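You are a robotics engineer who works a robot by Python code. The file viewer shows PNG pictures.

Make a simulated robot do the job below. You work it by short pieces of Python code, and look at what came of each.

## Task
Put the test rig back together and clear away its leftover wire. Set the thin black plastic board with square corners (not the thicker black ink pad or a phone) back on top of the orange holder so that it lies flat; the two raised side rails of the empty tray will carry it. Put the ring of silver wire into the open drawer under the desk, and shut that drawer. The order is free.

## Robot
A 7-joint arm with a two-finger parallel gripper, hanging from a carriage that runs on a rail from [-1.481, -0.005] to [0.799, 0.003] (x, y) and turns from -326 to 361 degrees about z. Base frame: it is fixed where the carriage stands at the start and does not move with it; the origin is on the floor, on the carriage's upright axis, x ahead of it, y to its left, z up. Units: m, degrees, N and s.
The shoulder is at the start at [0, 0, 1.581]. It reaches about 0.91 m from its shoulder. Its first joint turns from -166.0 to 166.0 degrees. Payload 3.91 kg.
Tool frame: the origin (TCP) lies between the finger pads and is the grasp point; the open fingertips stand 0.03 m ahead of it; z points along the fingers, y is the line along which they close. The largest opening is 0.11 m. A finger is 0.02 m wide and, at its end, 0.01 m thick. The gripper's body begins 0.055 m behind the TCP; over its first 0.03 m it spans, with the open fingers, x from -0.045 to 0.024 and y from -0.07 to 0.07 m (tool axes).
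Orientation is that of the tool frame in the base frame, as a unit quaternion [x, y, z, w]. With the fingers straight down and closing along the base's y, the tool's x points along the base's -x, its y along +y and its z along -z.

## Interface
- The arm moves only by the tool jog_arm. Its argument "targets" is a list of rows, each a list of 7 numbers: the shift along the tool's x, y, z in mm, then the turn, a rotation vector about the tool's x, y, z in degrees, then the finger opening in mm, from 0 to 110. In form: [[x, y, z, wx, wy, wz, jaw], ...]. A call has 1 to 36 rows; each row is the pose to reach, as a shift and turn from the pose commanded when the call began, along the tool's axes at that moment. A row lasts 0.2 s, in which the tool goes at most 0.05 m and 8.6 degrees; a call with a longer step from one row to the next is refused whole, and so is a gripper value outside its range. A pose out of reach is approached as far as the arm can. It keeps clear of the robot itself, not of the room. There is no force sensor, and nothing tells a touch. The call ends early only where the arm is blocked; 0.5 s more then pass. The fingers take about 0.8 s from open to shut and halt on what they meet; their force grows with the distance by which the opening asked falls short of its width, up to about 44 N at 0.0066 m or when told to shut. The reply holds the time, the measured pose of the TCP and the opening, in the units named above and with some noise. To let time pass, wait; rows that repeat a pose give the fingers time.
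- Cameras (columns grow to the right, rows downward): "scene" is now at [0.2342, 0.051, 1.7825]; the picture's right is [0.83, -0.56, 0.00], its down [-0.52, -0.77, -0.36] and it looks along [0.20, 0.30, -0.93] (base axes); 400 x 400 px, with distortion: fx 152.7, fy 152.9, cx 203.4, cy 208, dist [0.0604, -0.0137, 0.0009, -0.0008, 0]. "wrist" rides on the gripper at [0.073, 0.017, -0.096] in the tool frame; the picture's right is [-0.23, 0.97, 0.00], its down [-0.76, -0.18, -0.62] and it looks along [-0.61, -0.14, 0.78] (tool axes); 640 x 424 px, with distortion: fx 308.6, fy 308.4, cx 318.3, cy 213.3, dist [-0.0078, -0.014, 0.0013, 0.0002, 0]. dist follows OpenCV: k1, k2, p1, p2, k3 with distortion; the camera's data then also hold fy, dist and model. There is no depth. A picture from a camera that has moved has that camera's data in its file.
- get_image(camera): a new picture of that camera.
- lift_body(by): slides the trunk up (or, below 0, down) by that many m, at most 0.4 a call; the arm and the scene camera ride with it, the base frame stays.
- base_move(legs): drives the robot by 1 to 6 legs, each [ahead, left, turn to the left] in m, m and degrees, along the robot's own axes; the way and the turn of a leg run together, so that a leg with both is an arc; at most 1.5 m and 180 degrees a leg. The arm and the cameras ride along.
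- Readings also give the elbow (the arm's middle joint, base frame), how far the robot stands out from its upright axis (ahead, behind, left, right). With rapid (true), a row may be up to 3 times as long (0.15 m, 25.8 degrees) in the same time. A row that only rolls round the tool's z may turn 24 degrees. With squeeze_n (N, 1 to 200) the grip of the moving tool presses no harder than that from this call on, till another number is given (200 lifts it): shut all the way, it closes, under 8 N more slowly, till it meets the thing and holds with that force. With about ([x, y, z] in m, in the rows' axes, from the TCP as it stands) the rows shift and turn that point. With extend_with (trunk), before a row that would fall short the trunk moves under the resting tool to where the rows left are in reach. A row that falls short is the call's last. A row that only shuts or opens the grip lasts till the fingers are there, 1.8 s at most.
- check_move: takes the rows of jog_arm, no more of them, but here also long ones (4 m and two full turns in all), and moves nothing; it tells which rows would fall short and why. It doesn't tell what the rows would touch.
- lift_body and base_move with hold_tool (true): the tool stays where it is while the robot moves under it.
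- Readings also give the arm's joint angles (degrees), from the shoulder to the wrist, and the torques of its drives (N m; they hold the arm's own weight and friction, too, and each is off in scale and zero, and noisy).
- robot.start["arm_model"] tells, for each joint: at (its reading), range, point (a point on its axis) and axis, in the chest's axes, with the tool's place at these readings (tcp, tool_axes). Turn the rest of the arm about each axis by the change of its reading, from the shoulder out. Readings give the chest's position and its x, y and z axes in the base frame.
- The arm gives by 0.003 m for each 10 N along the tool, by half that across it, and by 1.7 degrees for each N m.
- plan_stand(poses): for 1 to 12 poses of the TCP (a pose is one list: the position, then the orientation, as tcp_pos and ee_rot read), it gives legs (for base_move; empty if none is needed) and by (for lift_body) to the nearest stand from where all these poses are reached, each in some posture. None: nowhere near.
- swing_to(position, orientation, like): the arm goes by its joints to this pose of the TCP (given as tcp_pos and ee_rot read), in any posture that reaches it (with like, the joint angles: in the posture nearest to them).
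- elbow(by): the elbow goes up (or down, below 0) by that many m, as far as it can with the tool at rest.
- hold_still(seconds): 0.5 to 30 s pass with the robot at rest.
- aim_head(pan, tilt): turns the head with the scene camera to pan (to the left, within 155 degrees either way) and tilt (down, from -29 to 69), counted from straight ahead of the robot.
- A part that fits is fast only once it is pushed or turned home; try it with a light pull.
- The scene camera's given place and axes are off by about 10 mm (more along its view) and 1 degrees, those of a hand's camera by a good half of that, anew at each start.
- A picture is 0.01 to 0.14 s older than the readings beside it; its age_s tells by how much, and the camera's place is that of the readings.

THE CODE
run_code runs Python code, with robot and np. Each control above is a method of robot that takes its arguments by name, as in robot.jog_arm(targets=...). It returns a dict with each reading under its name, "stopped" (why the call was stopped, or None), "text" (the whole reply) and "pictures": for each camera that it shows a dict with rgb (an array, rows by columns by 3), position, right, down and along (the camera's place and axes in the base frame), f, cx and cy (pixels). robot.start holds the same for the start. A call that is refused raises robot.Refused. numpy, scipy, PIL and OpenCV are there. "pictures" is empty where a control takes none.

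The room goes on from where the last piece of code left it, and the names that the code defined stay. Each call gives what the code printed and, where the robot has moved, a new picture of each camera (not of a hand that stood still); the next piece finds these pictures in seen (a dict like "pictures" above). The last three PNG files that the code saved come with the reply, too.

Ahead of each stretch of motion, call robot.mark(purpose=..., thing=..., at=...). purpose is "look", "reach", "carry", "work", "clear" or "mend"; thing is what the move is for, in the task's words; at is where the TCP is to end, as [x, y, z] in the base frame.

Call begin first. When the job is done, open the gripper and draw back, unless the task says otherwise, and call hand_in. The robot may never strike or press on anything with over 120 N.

Request:
begin()

```text
The code runs in /workdir/runs/start0.
time_s: 0.0
tcp_pos: [0.4973, -0.1665, 1.0517]
ee_rot: [-0.001, 1.0, 0.0, 0.0]
grip_width: 0.11
joint angles: [16.0, 24.0, 3.9, 69.8, -1.6, -93.8, -19.6]
joint torques: [0.66, 11.6, -0.94, 8.23, -0.02, 0.04, 0.09]
elbow: [0.1733, -0.052, 1.2743]
trunk travel left (down, up): [-0.504, 0.076]
robot x, y, heading: [-0.0004, -0.0006, 0.0]
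stands out: [0.547, 0.094, 0.118, 0.237]
chest position: [-0.0003, -0.0001, 1.5815]
chest axes: [[1.0, 0.0, 0.0], [0.0, 1.0, 0.0], [0.0, 0.0, 1.0]]
head pan, tilt: [56.2, 68.8]
at 0 s; pictures: scene, wrist
```

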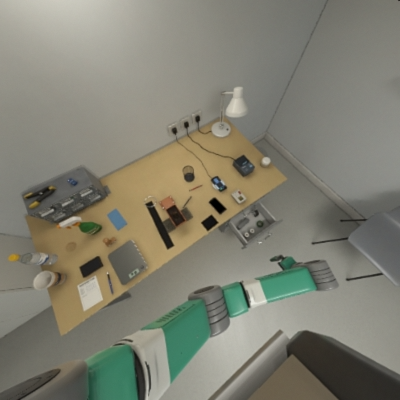

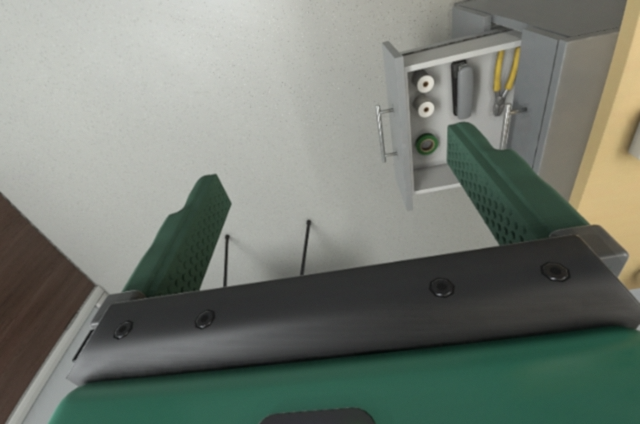

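```python
import numpy as np, cv2
from PIL import Image
s=robot.start
for k,v in s.items():
    if k!='pictures': print(k, v)
for n,p in s['pictures'].items():
    print(n,{k:v for k,v in p.items() if k!='rgb'})
im=s['pictures']['scene']['rgb']
Image.fromarray(im[70:350,0:320]).resize((1280,1120),Image.LANCZOS).save('a.png')
Image.fromarray(im[150:270,130:290]).resize((1280,960),Image.BICUBIC).save('b.png')
```

```text
stopped None
text time_s: 0.0
tcp_pos: [0.4973, -0.1665, 1.0517]
ee_rot: [-0.001, 1.0, 0.0, 0.0]
grip_width: 0.11
joint angles: [16.0, 24.0, 3.9, 69.8, -1.6, -93.8, -19.6]
joint torques: [0.66, 11.6, -0.94, 8.23, -0.02, 0.04, 0.09]
elbow: [0.1733, -0.052, 1.2743]
trunk travel left (down, up): [-0.504, 0.076]
robot x, y, heading: [-0.0004, -0.0006, 0.0]
stands out: [0.547, 0.094, 0.118, 0.237]
chest position: [-0.0003, -0.0001, 1.5815]
chest axes: [[1.0, 0.0, 0.0], [0.0, 1.0, 0.0], [0.0, 0.0, 1.0]]
head pan, tilt: [56.2, 68.8]
time_s 0.0
tcp_pos [0.4973, -0.1665, 1.0517]
ee_rot [-0.001, 1.0, 0.0, 0.0]
grip_width 0.11
joint angles [16.0, 24.0, 3.9, 69.8, -1.6, -93.8, -19.6]
joint torques [0.66, 11.6, -0.94, 8.23, -0.02, 0.04, 0.09]
elbow [0.1733, -0.052, 1.2743]
trunk travel left (down, up) [-0.504, 0.076]
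robot x, y, heading [-0.0004, -0.0006, 0.0]
stands out [0.547, 0.094, 0.118, 0.237]
chest position [-0.0003, -0.0001, 1.5815]
chest axes [[1.0, 0.0, 0.0], [0.0, 1.0, 0.0], [0.0, 0.0, 1.0]]
head pan, tilt [56.2, 68.8]
arm_model {'at': [15.95, 24.05, 3.86, 69.81, -1.58, -93.82, -19.57], 'range': [[-164.0, 164.0], [-66.0, 124.0], [-147.0, 147.0], [2.0, 147.0], [-164.0, 164.0], [-115.0, 115.0], [-172.0, 172.0]], 'point': [[0.0, 0.0, 0.1028], [0.0, 0.0, 0.0], [0.0418, -0.012, -0.0974], [0.1715, -0.0517, -0.3095], [0.2778, -0.0884, -0.3395], [0.498, -0.1667, -0.324], [0.498, -0.1667, -0.394]], 'axis': [[0.0, 0.0, -1.0], [-0.2749, -0.9615, 0.0], [0.3918, -0.112, -0.9132], [-0.3333, -0.9424, -0.0274], [0.9401, -0.3344, 0.0665], [-0.3352, -0.9422, 0.0001], [-0.0001, 0.0, -1.0]], 'slides': [False, False, False, False, False, False, False], 'tcp': [0.4979, -0.1667, -0.529], 'tool_axes': [[-1.0, 0.0003, 0.0001], [0.0003, 1.0, 0.0], [-0.0001, 0.0, -1.0]]}
scene {'position': array([0.2342, 0.051 , 1.7825]), 'right': array([ 0.8308, -0.5566,  0.    ]), 'down': array([-0.5188, -0.7743, -0.3624]), 'along': array([ 0.2017,  0.301 , -0.932 ]), 'f': 152.7, 'cx': 203.4, 'cy': 208.0, 'fy': 152.9, 'dist': array([ 0.0604, -0.0137,  0.0009, -0.0008,  0.    ]), 'model': 'radial', 'age_s': 0.095}
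wrist {'position': array([ 0.4256, -0.1503,  1.1482]), 'right': array([2.273e-01, 9.738e-01, 1.000e-04]), 'down': array([ 0.761 , -0.1777,  0.6239]), 'along': array([ 0.6076, -0.1418, -0.7815]), 'f': 308.6, 'cx': 318.3, 'cy': 213.3, 'fy': 308.4, 'dist': array([-0.0078, -0.014 ,  0.0013,  0.0002,  0.    ]), 'model': 'radial', 'age_s': 0.076}
at 0 s; pictures: a.png, b.png
```

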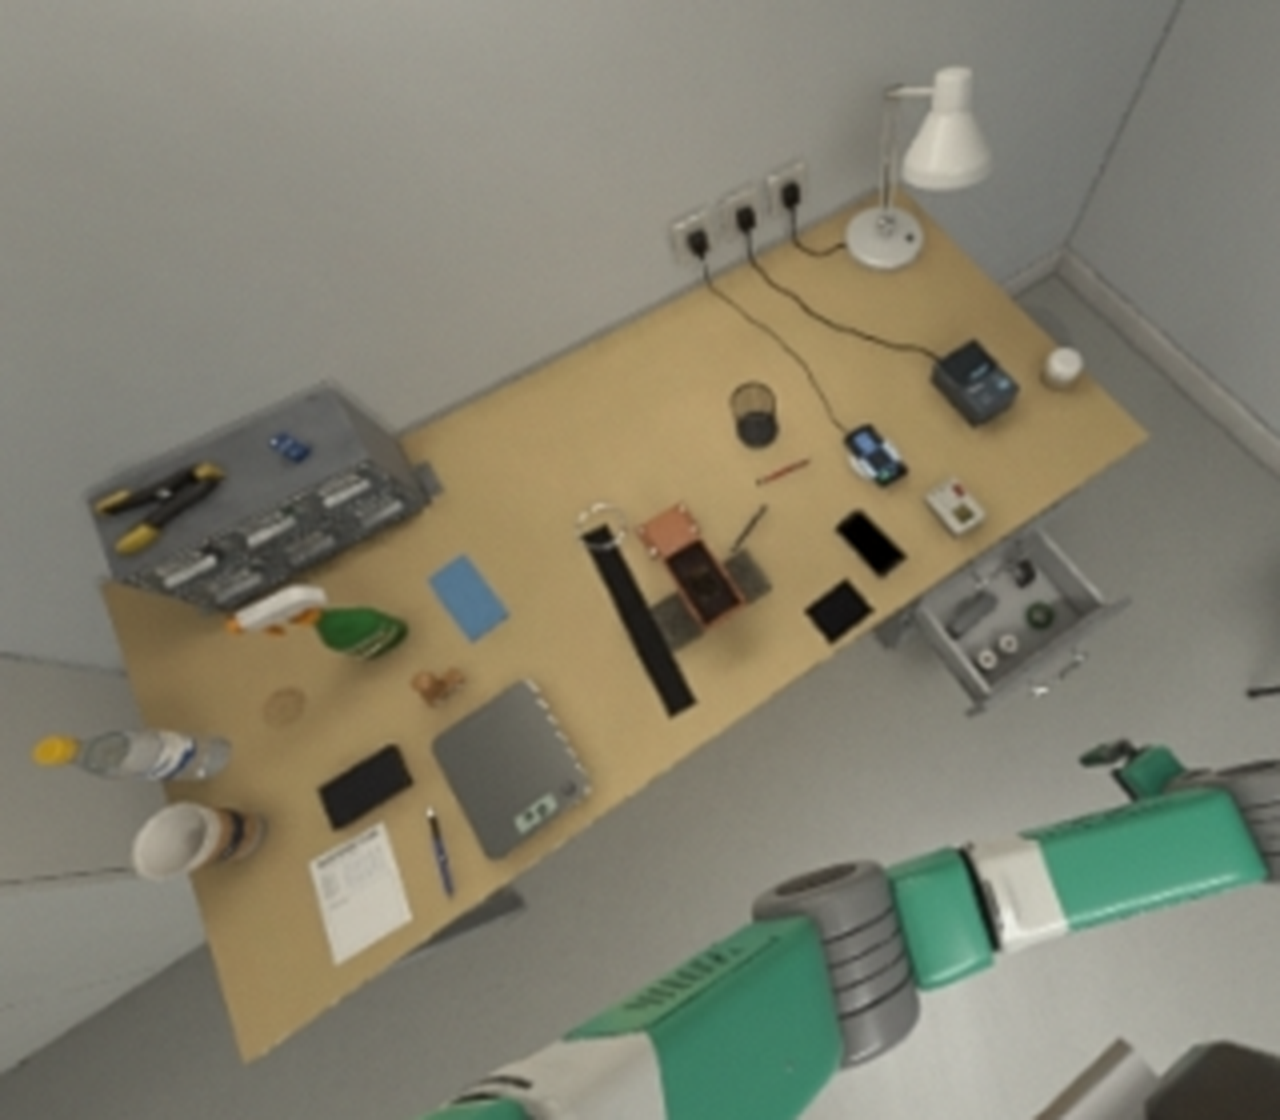

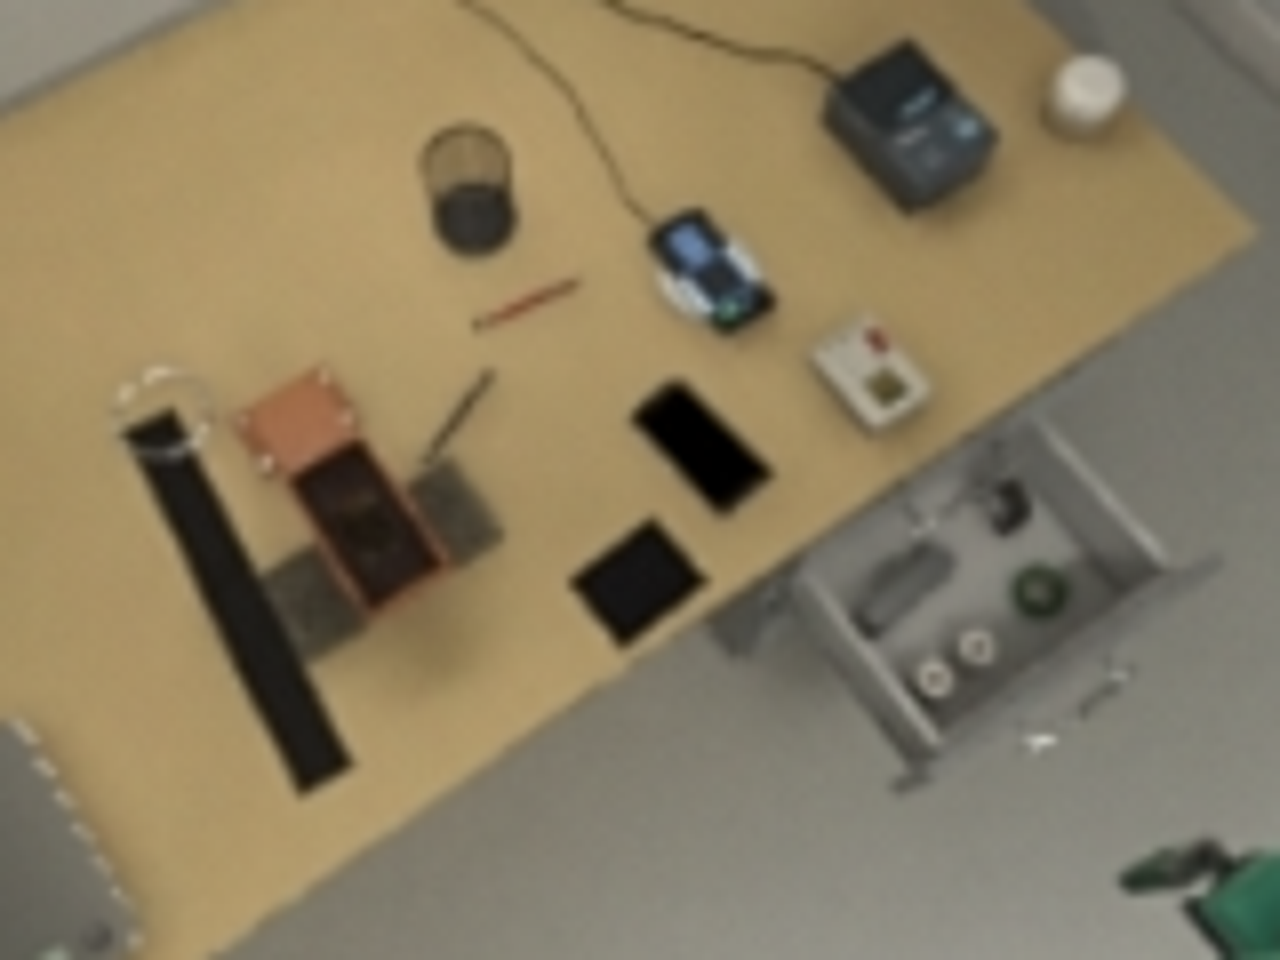

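```python
from scipy.spatial.transform import Rotation as R
def Kd(p):
    return np.array([[p['f'],0,p['cx']],[0,p.get('fy',p['f']),p['cy']],[0,0,1]]), np.array(p['dist'],float)
def Rc(p):
    M=np.array([p['right'],p['down'],p['along']],float).T
    u,_,vt=np.linalg.svd(M); return u@vt
def ray(p,uv):
    K,d=Kd(p)
    uv=np.array(uv,float).reshape(-1,1,2)
    n=cv2.undistortPointsIter(uv,K,d,None,None,(3,100,1e-10)).reshape(-1,2)
    r=np.c_[n,np.ones(len(n))]@Rc(p).T
    return r/np.linalg.norm(r,axis=1)[:,None]
def onz(p,uv,z):
    r=ray(p,uv); o=np.array(p['position'])
    return o+r*((z-o[2])/r[:,2])[:,None]
def proj(p,X):
    K,d=Kd(p)
    X=(np.array(X,float).reshape(-1,3)-p['position'])@Rc(p)
    return cv2.projectPoints(X,np.zeros(3),np.zeros(3),K,d)[0].reshape(-1,2)
def tri(obs):
    A=np.zeros((3,3));b=np.zeros(3)
    for p,uv in obs:
        r=ray(p,uv)[0];M=np.eye(3)-np.outer(r,r);A+=M;b+=M@p['position']
    X=np.linalg.solve(A,b)
    return X,[np.round(proj(p,X)[0]-uv,1) for p,uv in obs]
def avg(cam,n=8):
    ps=[]
    for i in range(n):
        r=robot.get_image(camera=cam); ps.append(r['pictures'][cam])
    p=dict(ps[-1]); p['rgb']=np.mean([q['rgb'].astype(float) for q in ps],0)
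    for k in ('position','right','down','along'): p[k]=np.mean([q[k] for q in ps],0)
    return p
def crop(p,x0,y0,x1,y1,sc,name,gamma=1.0,grid=None):
    im=np.clip(p['rgb'],0,255)[y0:y1,x0:x1].astype(np.float32)
    im=cv2.resize(im,None,fx=sc,fy=sc,interpolation=cv2.INTER_CUBIC)
    im=np.ascontiguousarray((255*(np.clip(im,0,255)/255)**gamma).astype(np.uint8))
    if grid:
        for x in range((x0//grid+1)*grid,x1,grid):
            X=int((x-x0+0.5)*sc); cv2.line(im,(X,0),(X,12),(255,0,0),1); cv2.putText(im,str(x),(X-14,26),0,0.45,(255,0,0),1)
        for y in range((y0//grid+1)*grid,y1,grid):
            Y=int((y-y0+0.5)*sc); cv2.line(im,(0,Y),(12,Y),(255,0,0),1); cv2.putText(im,str(y),(14,Y+4),0,0.45,(255,0,0),1)
    Image.fromarray(im).save(name)
def ortho(p,x0,x1,y0,y1,z,res,name,gamma=1.0,step=0.05):
    xs=np.arange(x0,x1,res);ys=np.arange(y1,y0,-res)
    X,Y=np.meshgrid(xs,ys)
    uv=proj(p,np.c_[X.ravel(),Y.ravel(),np.full(X.size,z)]).reshape(X.shape+(2,)).astype(np.float32)
    im=cv2.remap(p['rgb'].astype(np.float32),uv[...,0],uv[...,1],cv2.INTER_CUBIC)
    im=np.ascontiguousarray((255*(np.clip(im,0,255)/255)**gamma).astype(np.uint8))
    for x in np.arange(np.ceil(x0/step)*step,x1,step):
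        c=int(round((x-x0)/res)); cv2.putText(im,'%.2f'%x,(c-16,14),0,0.4,(255,0,0),1)
        for y in np.arange(np.ceil(y0/step)*step,y1,step):
            r_=int(round((y1-y)/res)); cv2.drawMarker(im,(c,r_),(0,255,255),0,7,1)
    for y in np.arange(np.ceil(y0/step)*step,y1,step):
        r_=int(round((y1-y)/res)); cv2.putText(im,'%.2f'%y,(2,r_+4),0,0.4,(255,0,0),1)
    if name: Image.fromarray(im).save(name)
    return im
S0=avg('scene',12); W0=avg('wrist',6)
crop(S0,135,180,235,260,12,'a.png',0.7,10)
crop(W0,350,0,640,240,4,'b.png',0.9,20)
ortho(S0,-0.7,1.3,0.0,1.2,0.74,0.0015,'c.png',0.8,0.1)
```

```text
at 0 s; pictures: a.png, b.png, c.png
```

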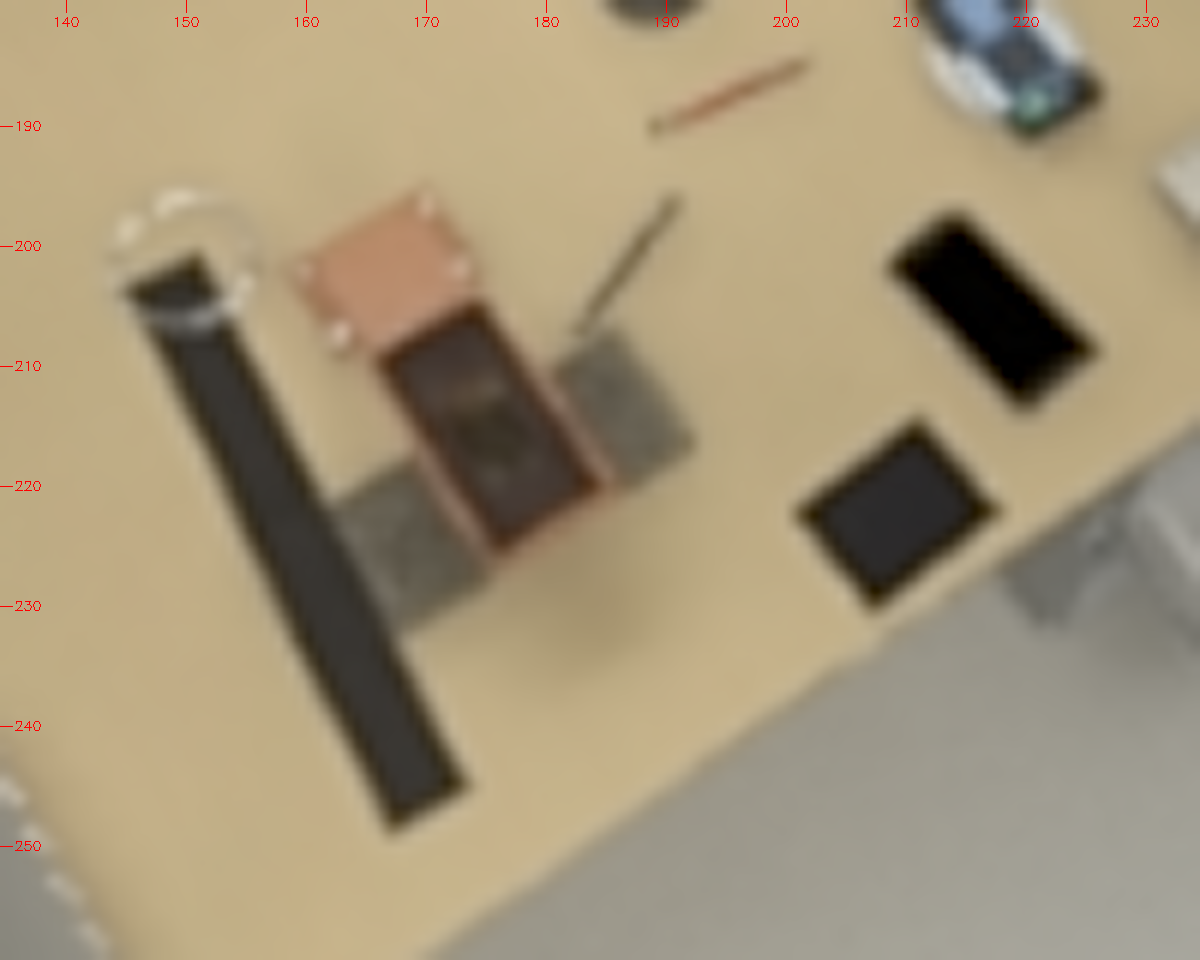

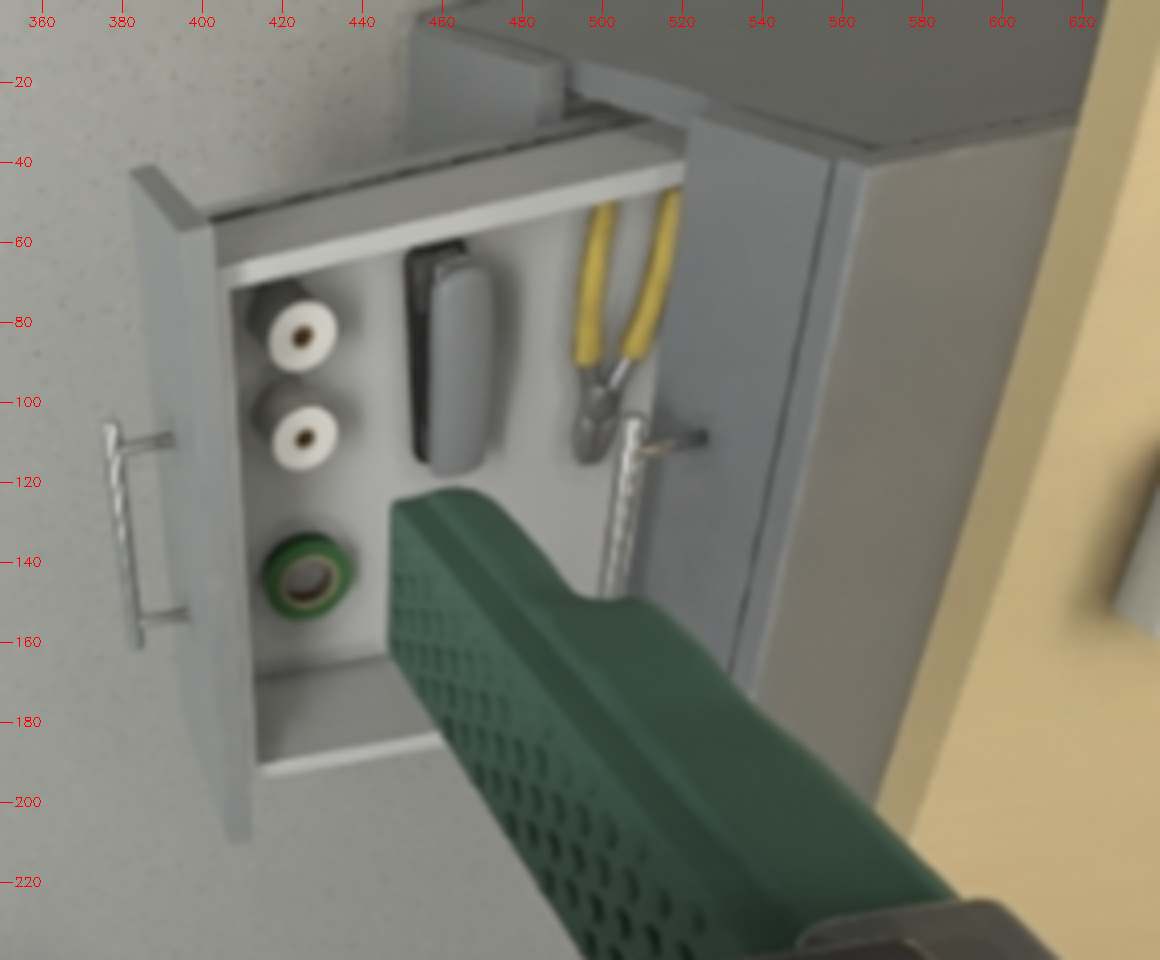

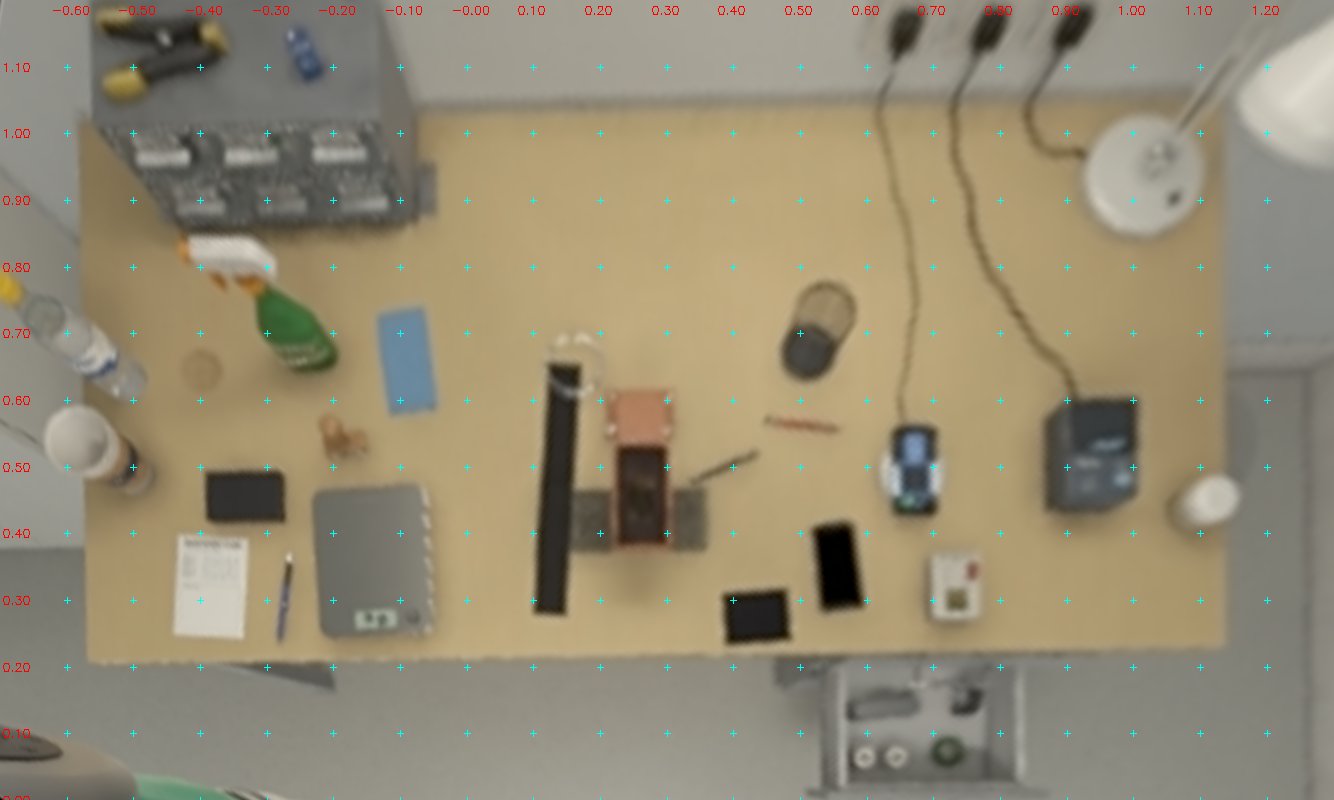

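```python
for nm,a,b in [('spool1',(246.4,234.4),(425.0,83.7)),('spool2',(251.4,230.4),(425.6,109.1)),('tape',(259.5,223.4),(426.5,144)),
   ('front L top',(241.3,248),(398,55.5)),('front R top',(282,219.8),(409,209))]:
    print(nm,tri([(S0,a),(W0,b)]))
# desk edge
for z in (0.70,0.72,0.74,0.76,0.78,0.8):
    print(z,onz(W0,[(637,5),(600,124),(576,209)],z).round(3)[:,:2].tolist(),onz(S0,[(170,259.5),(218,226.3),(235,214.6),(286,179)],z).round(3)[:,:2].tolist())
crop(S0,215,190,295,260,14,'a.png',0.8,10)
crop(S0,70,245,130,305,14,'b.png',0.6,10)
crop(W0,0,0,640,424,2,'c.png',0.9,40)
```

```text
spool1 (array([0.73338681, 0.06949902, 0.30598209]), [array([-1.1,  0.8]), array([0.5, 5.1])])
spool2 (array([0.81155158, 0.07479181, 0.28017312]), [array([-1. ,  0.5]), array([-0.1,  3.8])])
tape (array([0.95132126, 0.08758958, 0.22742311]), [array([-1. ,  0.3]), array([-0.6,  3. ])])
front L top (array([ 0.62358318, -0.00108792,  0.33251995]), [array([ 0.4, -0.4]), array([-0.4, -2.3])])
front R top (array([ 1.10005825, -0.00527974,  0.35188775]), [array([-0.7, -0. ]), array([-0.9,  1.5])])
0.7 [[0.539, 0.233], [0.701, 0.229], [0.872, 0.237]] [[0.079, 0.219], [0.477, 0.223], [0.635, 0.226], [1.162, 0.238]]
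0.72 [[0.534, 0.216], [0.688, 0.212], [0.852, 0.22]] [[0.082, 0.216], [0.473, 0.22], [0.628, 0.222], [1.145, 0.235]]
0.74 [[0.529, 0.199], [0.676, 0.195], [0.833, 0.203]] [[0.085, 0.213], [0.468, 0.217], [0.62, 0.219], [1.128, 0.231]]
0.76 [[0.524, 0.181], [0.664, 0.178], [0.813, 0.186]] [[0.088, 0.21], [0.464, 0.214], [0.613, 0.216], [1.111, 0.228]]
0.78 [[0.518, 0.164], [0.652, 0.161], [0.793, 0.168]] [[0.09, 0.207], [0.459, 0.211], [0.605, 0.213], [1.094, 0.224]]
0.8 [[0.513, 0.147], [0.639, 0.145], [0.773, 0.151]] [[0.093, 0.204], [0.455, 0.208], [0.598, 0.209], [1.076, 0.221]]
at 0 s; pictures: a.png, b.png, c.png
```

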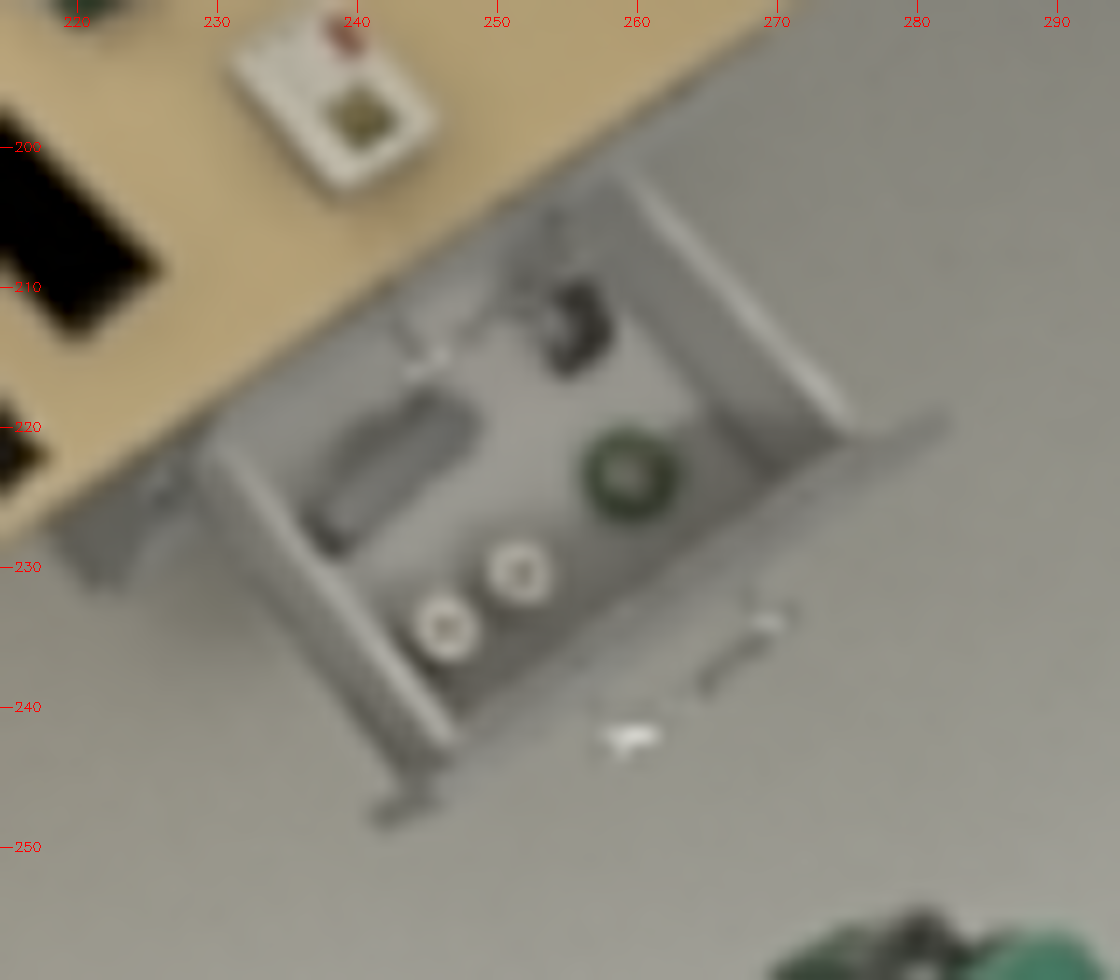

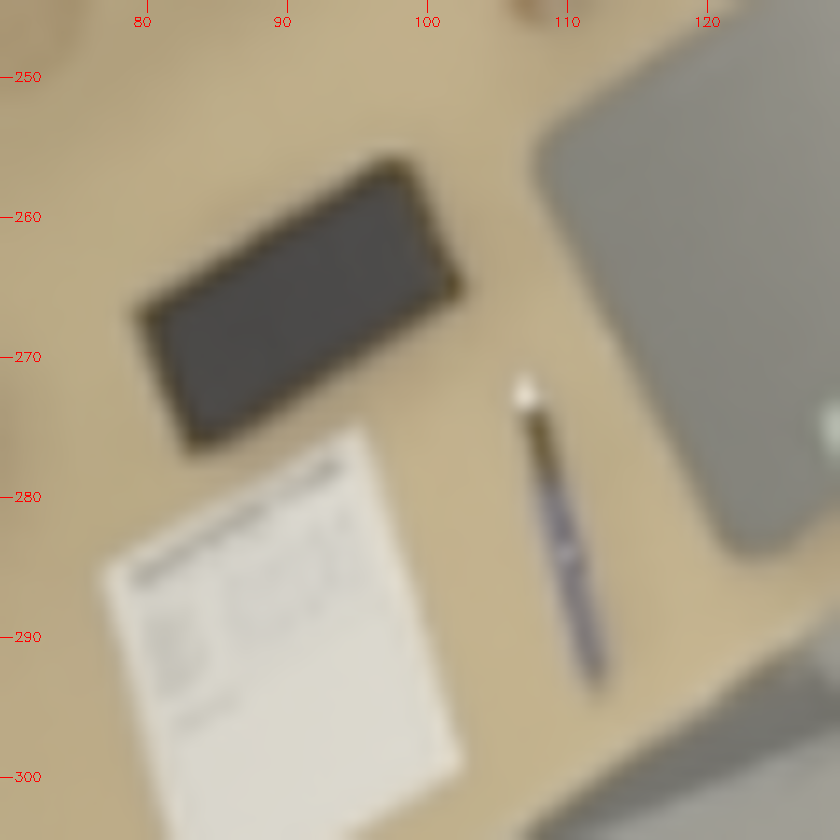

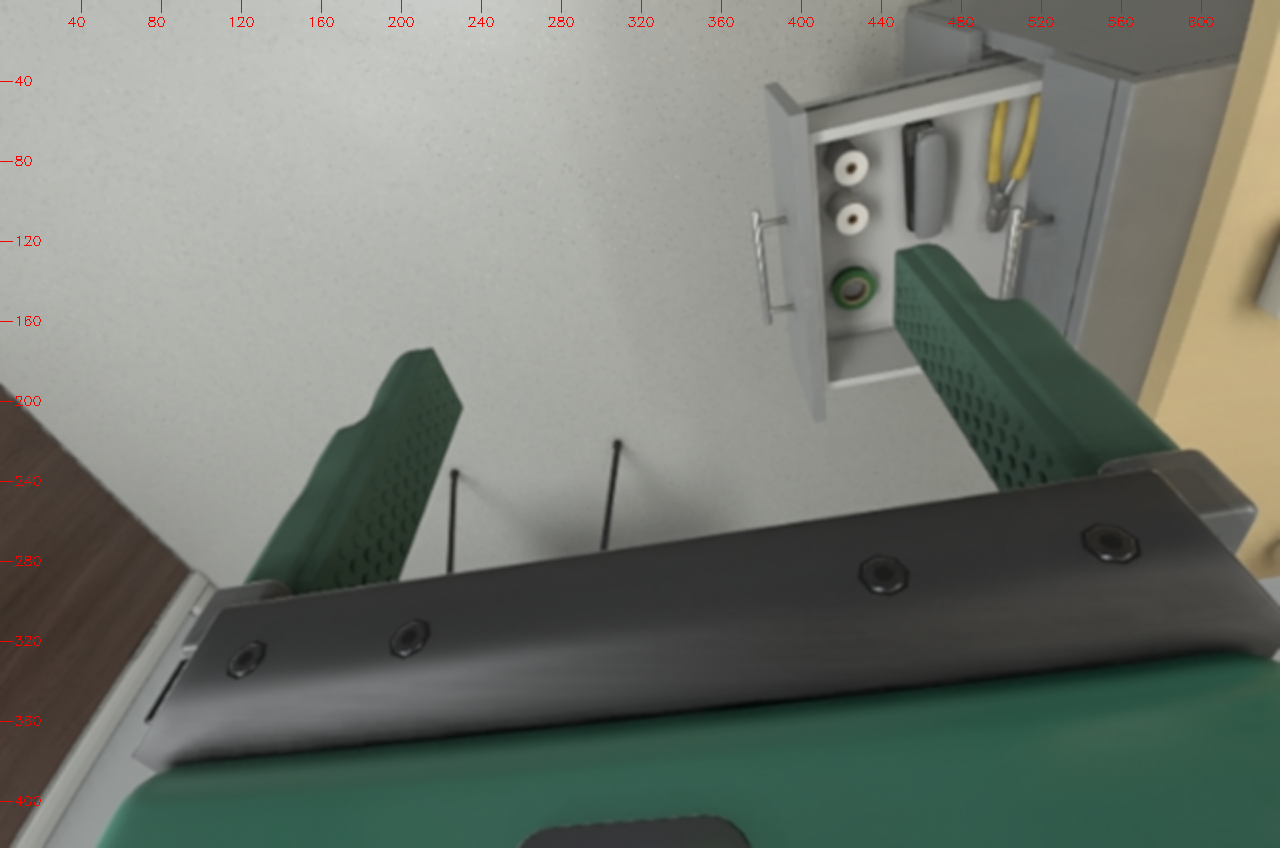

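```python
from scipy.spatial.transform import Slerp
R0=R.from_matrix(np.diag([-1.,1,-1]))
def down(yaw): return R.from_euler('z',yaw,degrees=True)*R0
st={'p':np.array(s['tcp_pos']),'R':R.from_quat(s['ee_rot']),'jaw':110.,'last':s}
def rows_of(poses):
    out=[]
    for p,Rr,j in poses:
        d=st['R'].inv().apply(np.array(p)-st['p'])*1000
        w=(st['R'].inv()*Rr).as_rotvec(degrees=True)
        out.append([float(x) for x in (*d,*w,j)])
    return out
def path(wps,v=0.04,w=7.5,ease=True,nmin=2,smooth=True):
    # wps: list of (p,R,jaw); smooth path from the commanded pose
    P=[st['p']]+[np.array(a[0],float) for a in wps]; Q=[st['R']]+[a[1] for a in wps]; J=[st['jaw']]+[a[2] for a in wps]
    L=[max(np.linalg.norm(P[i+1]-P[i])/v,np.degrees((Q[i].inv()*Q[i+1]).magnitude())/w,1e-3) for i in range(len(wps))]
    T=np.r_[0,np.cumsum(L)]
    from scipy.interpolate import PchipInterpolator
    f=PchipInterpolator(T,np.array(P)) if (smooth and len(wps)>1) else (lambda t: np.array([np.interp(t,T,np.array(P)[:,k]) for k in range(3)]).T)
    sl=Slerp(T,R.concatenate(Q))
    n=max(nmin,int(np.ceil(T[-1]))+(2 if ease else 0))
    while True:
        vel=np.ones(n)
        if ease and n>=4: vel[0]=0.4;vel[1]=0.8;vel[-2]=0.7;vel[-1]=0.3
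        t=np.clip(np.cumsum(vel)/vel.sum()*T[-1],0,T[-1])
        pp=f(t); qq=sl(t); jj=np.interp(t,T,J)
        dp=np.linalg.norm(np.diff(np.vstack([P[0],pp]),axis=0),axis=1).max()
        al=R.concatenate([Q[0],qq]); dw=np.degrees((al[:-1].inv()*al[1:]).magnitude()).max()
        if dp<0.0485 and dw<8.3: break
        n+=1
    return [(pp[i],qq[i],float(jj[i])) for i in range(n)]
def show(r):
    print('t',r['time_s'],'stopped',r['stopped'],'tcp',r['tcp_pos'],'grip',r['grip_width'])
    print(' err mm',((np.array(r['tcp_pos'])-st['p'])*1000).round(1),'rot err',(R.from_quat(r['ee_rot'])*st['R'].inv()).as_rotvec(degrees=True).round(2))
    print(' q',r['joint angles'],'tau',r['joint torques'],'elbow',r['elbow'],'chest',r['chest position'])
def go(poses,**kw):
    rows=rows_of(poses)
    r=robot.jog_arm(targets=rows,**kw)
    st['p'],st['R'],st['jaw']=np.array(poses[-1][0]),poses[-1][1],poses[-1][2]; st['last']=r
    show(r)
    if r['stopped']: print(r['text'])
    return r
def chk(poses):
    r=robot.check_move(targets=rows_of(poses)); print(r['text']); return r
pa=path([([0.45,0.24,0.99],down(110),110)])
print(len(pa)); chk(pa)
robot.mark(purpose='reach',thing='thin black plastic board',at=[0.44,0.275,0.75])
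r=go(pa)
W1=avg('wrist',6); S1=avg('scene',6)
crop(W1,0,0,640,424,2,'a.png',0.8,40)
```

```text
17
every row is in reach
t 3.9 stopped None tcp [0.4516, 0.2409, 0.9904] grip 0.11
 err mm [1.6 0.9 0.4] rot err [-0.32 -0.06 -0.05]
 q [-12.8, 24.3, -25.0, 61.1, 9.8, -83.6, -75.3] tau [0.76, 10.8, 0.39, 8.27, -0.09, -0.05, 0.12] elbow [0.1697, 0.0526, 1.2705] chest [-0.0003, -0.0001, 1.5815]
at 4 s; pictures: scene, wrist, a.png
```

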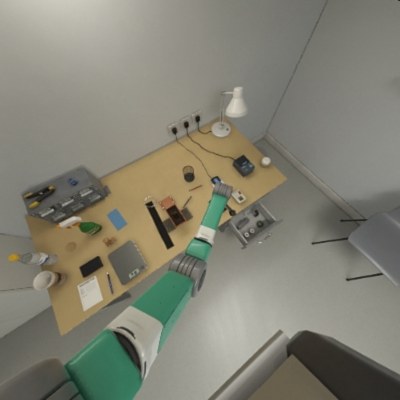

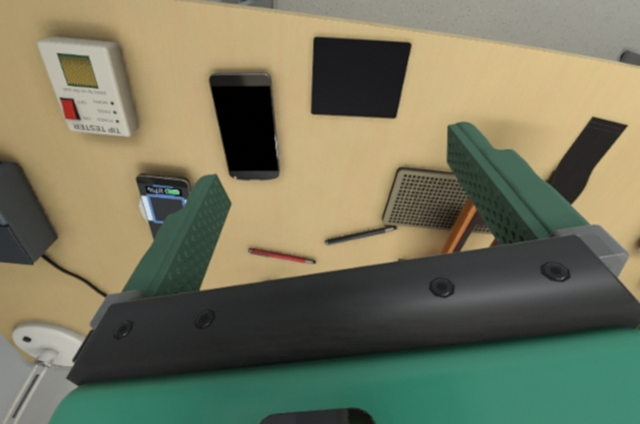

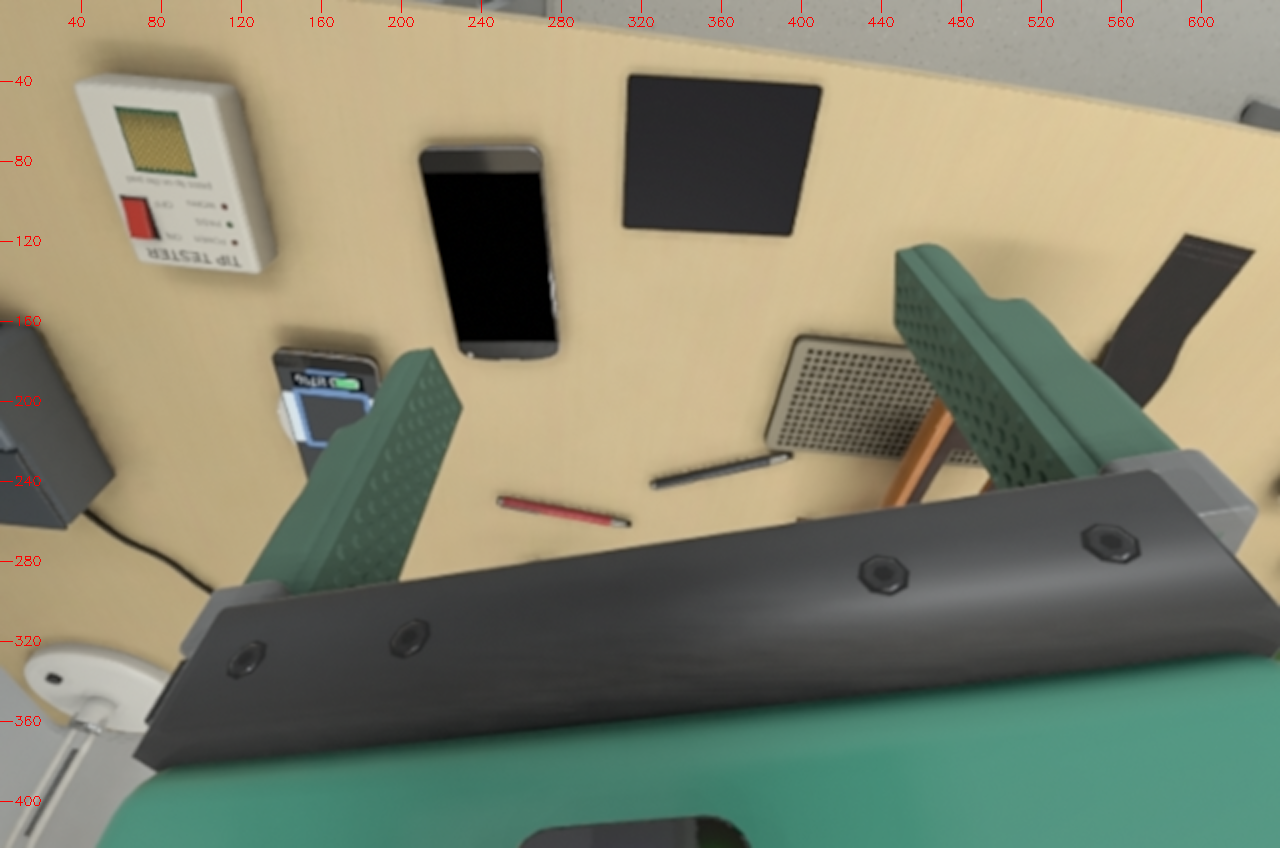

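```python
crop(W1,295,20,425,135,9,'a.png',0.6,10)
crop(W1,370,150,520,275,8,'b.png',0.8,10)
bc=[(313.8,36.8),(410.6,43.2),(395.6,117.4),(311,113.2)]
sc=[(217.6,222),(207.3,230.3),(200.8,222.4),(211,214.4)]
for a,b in zip(bc,sc): print(tri([(W1,a),(S0,b)]))
print(onz(W1,bc,0.72).round(4))
for nm,a,b in [('redL',(249.5,249.7),(201.7,185)),('redR',(314.5,261.5),(188.8,190.2)),('strap1',(592.5,116.7),(173.6,245.2)),('strap2',(626.5,125.6),(167.2,249))]:
    print(nm,tri([(W1,a),(S0,b)]))
```

```text
(array([0.45755158, 0.21071781, 0.85679199]), [array([ 0.7, 19.3]), array([1.3, 1.4])])
(array([0.3805685 , 0.21194502, 0.81055311]), [array([-2. , 14.9]), array([1.1, 1.3])])
(array([0.37340878, 0.28213389, 0.79032357]), [array([-5.3, 12.5]), array([0.7, 1.8])])
(array([0.46003052, 0.29036273, 0.78694179]), [array([-7.1, 13.3]), array([0.3, 2.1])])
[[0.4587 0.2193 0.72  ]
 [0.3565 0.2128 0.72  ]
 [0.3505 0.2934 0.72  ]
 [0.4531 0.3006 0.72  ]]
redL (array([0.54846446, 0.56310572, 0.70901935]), [array([-9.1,  3. ]), array([-1.3,  1.6])])
redR (array([0.43464133, 0.56615977, 0.72699184]), [array([-9.2,  5.6]), array([-1. ,  2.2])])
strap1 (array([0.14917532, 0.2613495 , 0.76301204]), [array([-5.1, 10.2]), array([0.8, 1.5])])
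strap2 (array([0.10369152, 0.26413063, 0.76369145]), [array([-5. ,  9.2]), array([0.8, 1.5])])
at 4 s; pictures: a.png, b.png
```

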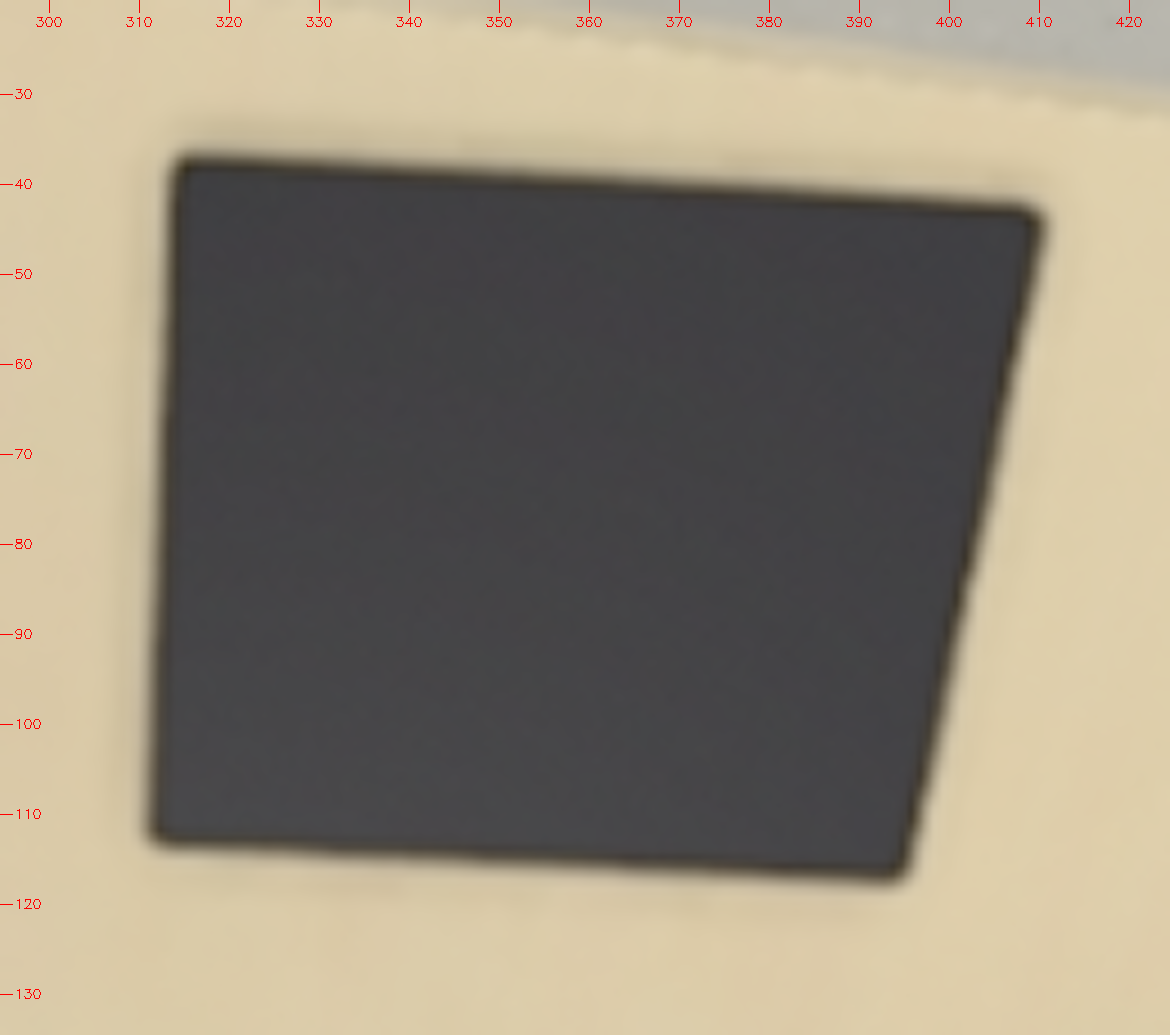

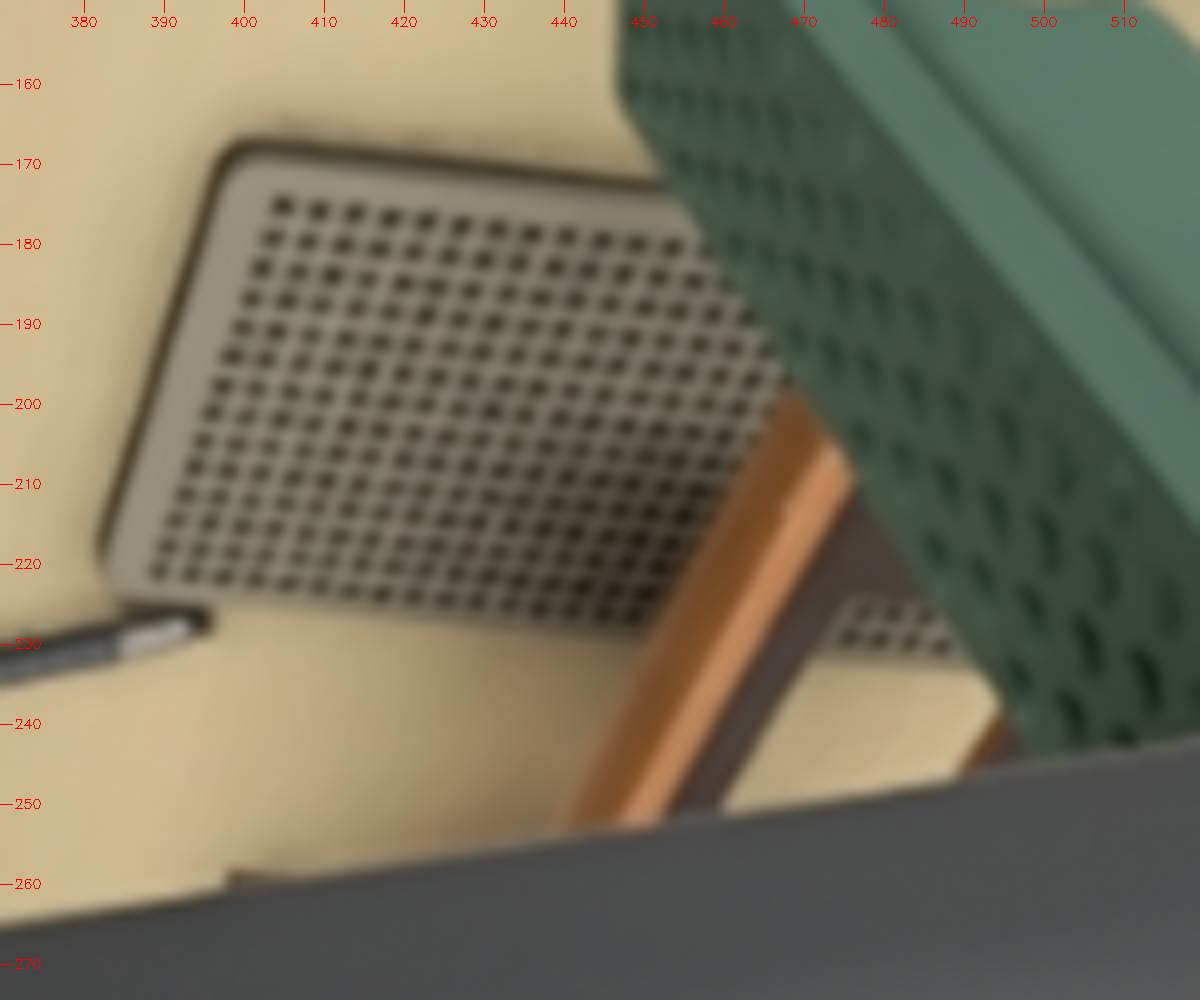

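```python
from scipy.optimize import least_squares
def adj(p,x):
    q=dict(p); M=Rc(p)@R.from_rotvec(x[:3],degrees=True).as_matrix()
    q['right'],q['down'],q['along']=M.T; q['position']=p['position']+Rc(p)@(np.array(x[3:6])/1000); return q
wp=bc+[(249.5,249.7),(314.5,261.5),(592.5,116.7),(626.5,125.6),(398,167),(381,224)]
sp=sc+[(201.7,185),(188.8,190.2),(173.6,245.2),(167.2,249),(192.6,216.3),(186,206.3)]
Xw=onz(W1,wp,0.722)
o=least_squares(lambda x: np.r_[(proj(adj(S0,x),Xw)-sp).ravel()/0.4,x[:3]/1,x[3:]/10],np.zeros(6)); print(o.x.round(2),o.fun.round(1))
S0a=adj(S0,o.x)
for z in (0.76,0.78,0.8,0.82,0.84):
    print(z,onz(W1,[(475,207),(449,253)],z).round(3)[:,:2].tolist(),onz(S0a,[(174.7,204),(186,220),(176,226.5),(165.5,209)],z).round(3)[:,:2].tolist())
print('ring',onz(S0a,[(150,201.5)],0.723))
# camera in the tool frame
def tool_of(r): return np.array(r['tcp_pos']),R.from_quat(r['ee_rot'])
p_,R_=tool_of(s); Wp=s['pictures']['wrist']
camT=R_.inv().apply(Wp['position']-p_); camR=R_.inv().as_matrix()@Rc(Wp); print(camT,camR.round(3))
def simcam(p,Rr):
    q=dict(W1); q['position']=np.array(p)+Rr.apply(camT); q['right'],q['down'],q['along']=(Rr.as_matrix()@camR).T; return q
```

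```text
[ -1.37  -0.56   0.45  -2.85   7.29 -21.74] [ 1.6  0.6 -0.2  1.3 -1.4 -0.5  0.5 -1.3  0.1 -0.6  0.5  0.4  0.6 -0.2
 -0.8  0.2  0.5  0.7 -1.5 -0.5 -1.4 -0.6  0.5 -0.3  0.7 -2.2]
0.76 [[0.225, 0.385], [0.226, 0.472]] [[0.268, 0.503], [0.272, 0.354], [0.191, 0.353], [0.194, 0.507]]
0.78 [[0.239, 0.372], [0.241, 0.454]] [[0.267, 0.494], [0.272, 0.348], [0.191, 0.347], [0.194, 0.498]]
0.8 [[0.254, 0.358], [0.255, 0.435]] [[0.266, 0.485], [0.271, 0.342], [0.192, 0.341], [0.195, 0.489]]
0.82 [[0.268, 0.345], [0.269, 0.416]] [[0.265, 0.476], [0.27, 0.336], [0.193, 0.335], [0.195, 0.48]]
0.84 [[0.283, 0.331], [0.284, 0.397]] [[0.265, 0.467], [0.269, 0.33], [0.193, 0.329], [0.196, 0.471]]
ring [[0.12554594 0.64227651 0.723     ]]
[ 0.07166746  0.01634337 -0.0965    ] [[-0.229 -0.761 -0.607]
 [ 0.973 -0.179 -0.143]
 [-0.    -0.624  0.781]]
at 4 s; pictures: none, as the robot has not moved
```

```python
tray=np.array([[0.265,0.476,0.815],[0.27,0.336,0.815],[0.193,0.335,0.815],[0.195,0.48,0.815]])
plate=np.array([[0.27,0.476,0.815],[0.27,0.56,0.815],[0.19,0.56,0.815],[0.19,0.48,0.815]])
board=onz(W1,bc,0.725)
ringp=np.array([[0.1255+0.04*np.cos(a),0.642+0.04*np.sin(a),0.723] for a in np.linspace(0,6.28,12)])
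def tilt(yaw,t,side=0): return down(yaw)*R.from_euler('yx',[t,side],degrees=True)
def simview(p,Rr):
    c=simcam(p,Rr); im=np.clip(W0['rgb'],0,255).astype(np.uint8).copy()
    for P,col in ((tray,(255,100,0)),(plate,(255,200,0)),(board,(0,0,0)),(ringp,(0,0,255))):
        cv2.polylines(im,[proj(c,P).round().astype(np.int32)],True,col,2)
    return im
c=[([0.40,0.27,0.95],tilt(140,-25)),([0.36,0.33,0.98],tilt(150,0)),([0.37,0.31,0.96],tilt(145,-20)),([0.34,0.36,0.97],tilt(150,-10)),([0.38,0.33,0.96],tilt(160,-25)),([0.33,0.38,0.98],tilt(170,0))]
ims=[simview(*a) for a in c]
Image.fromarray(np.vstack([np.hstack(ims[i:i+2]) for i in (0,2,4)])).save('a.png')
```

```text
at 4 s; pictures: a.png
```

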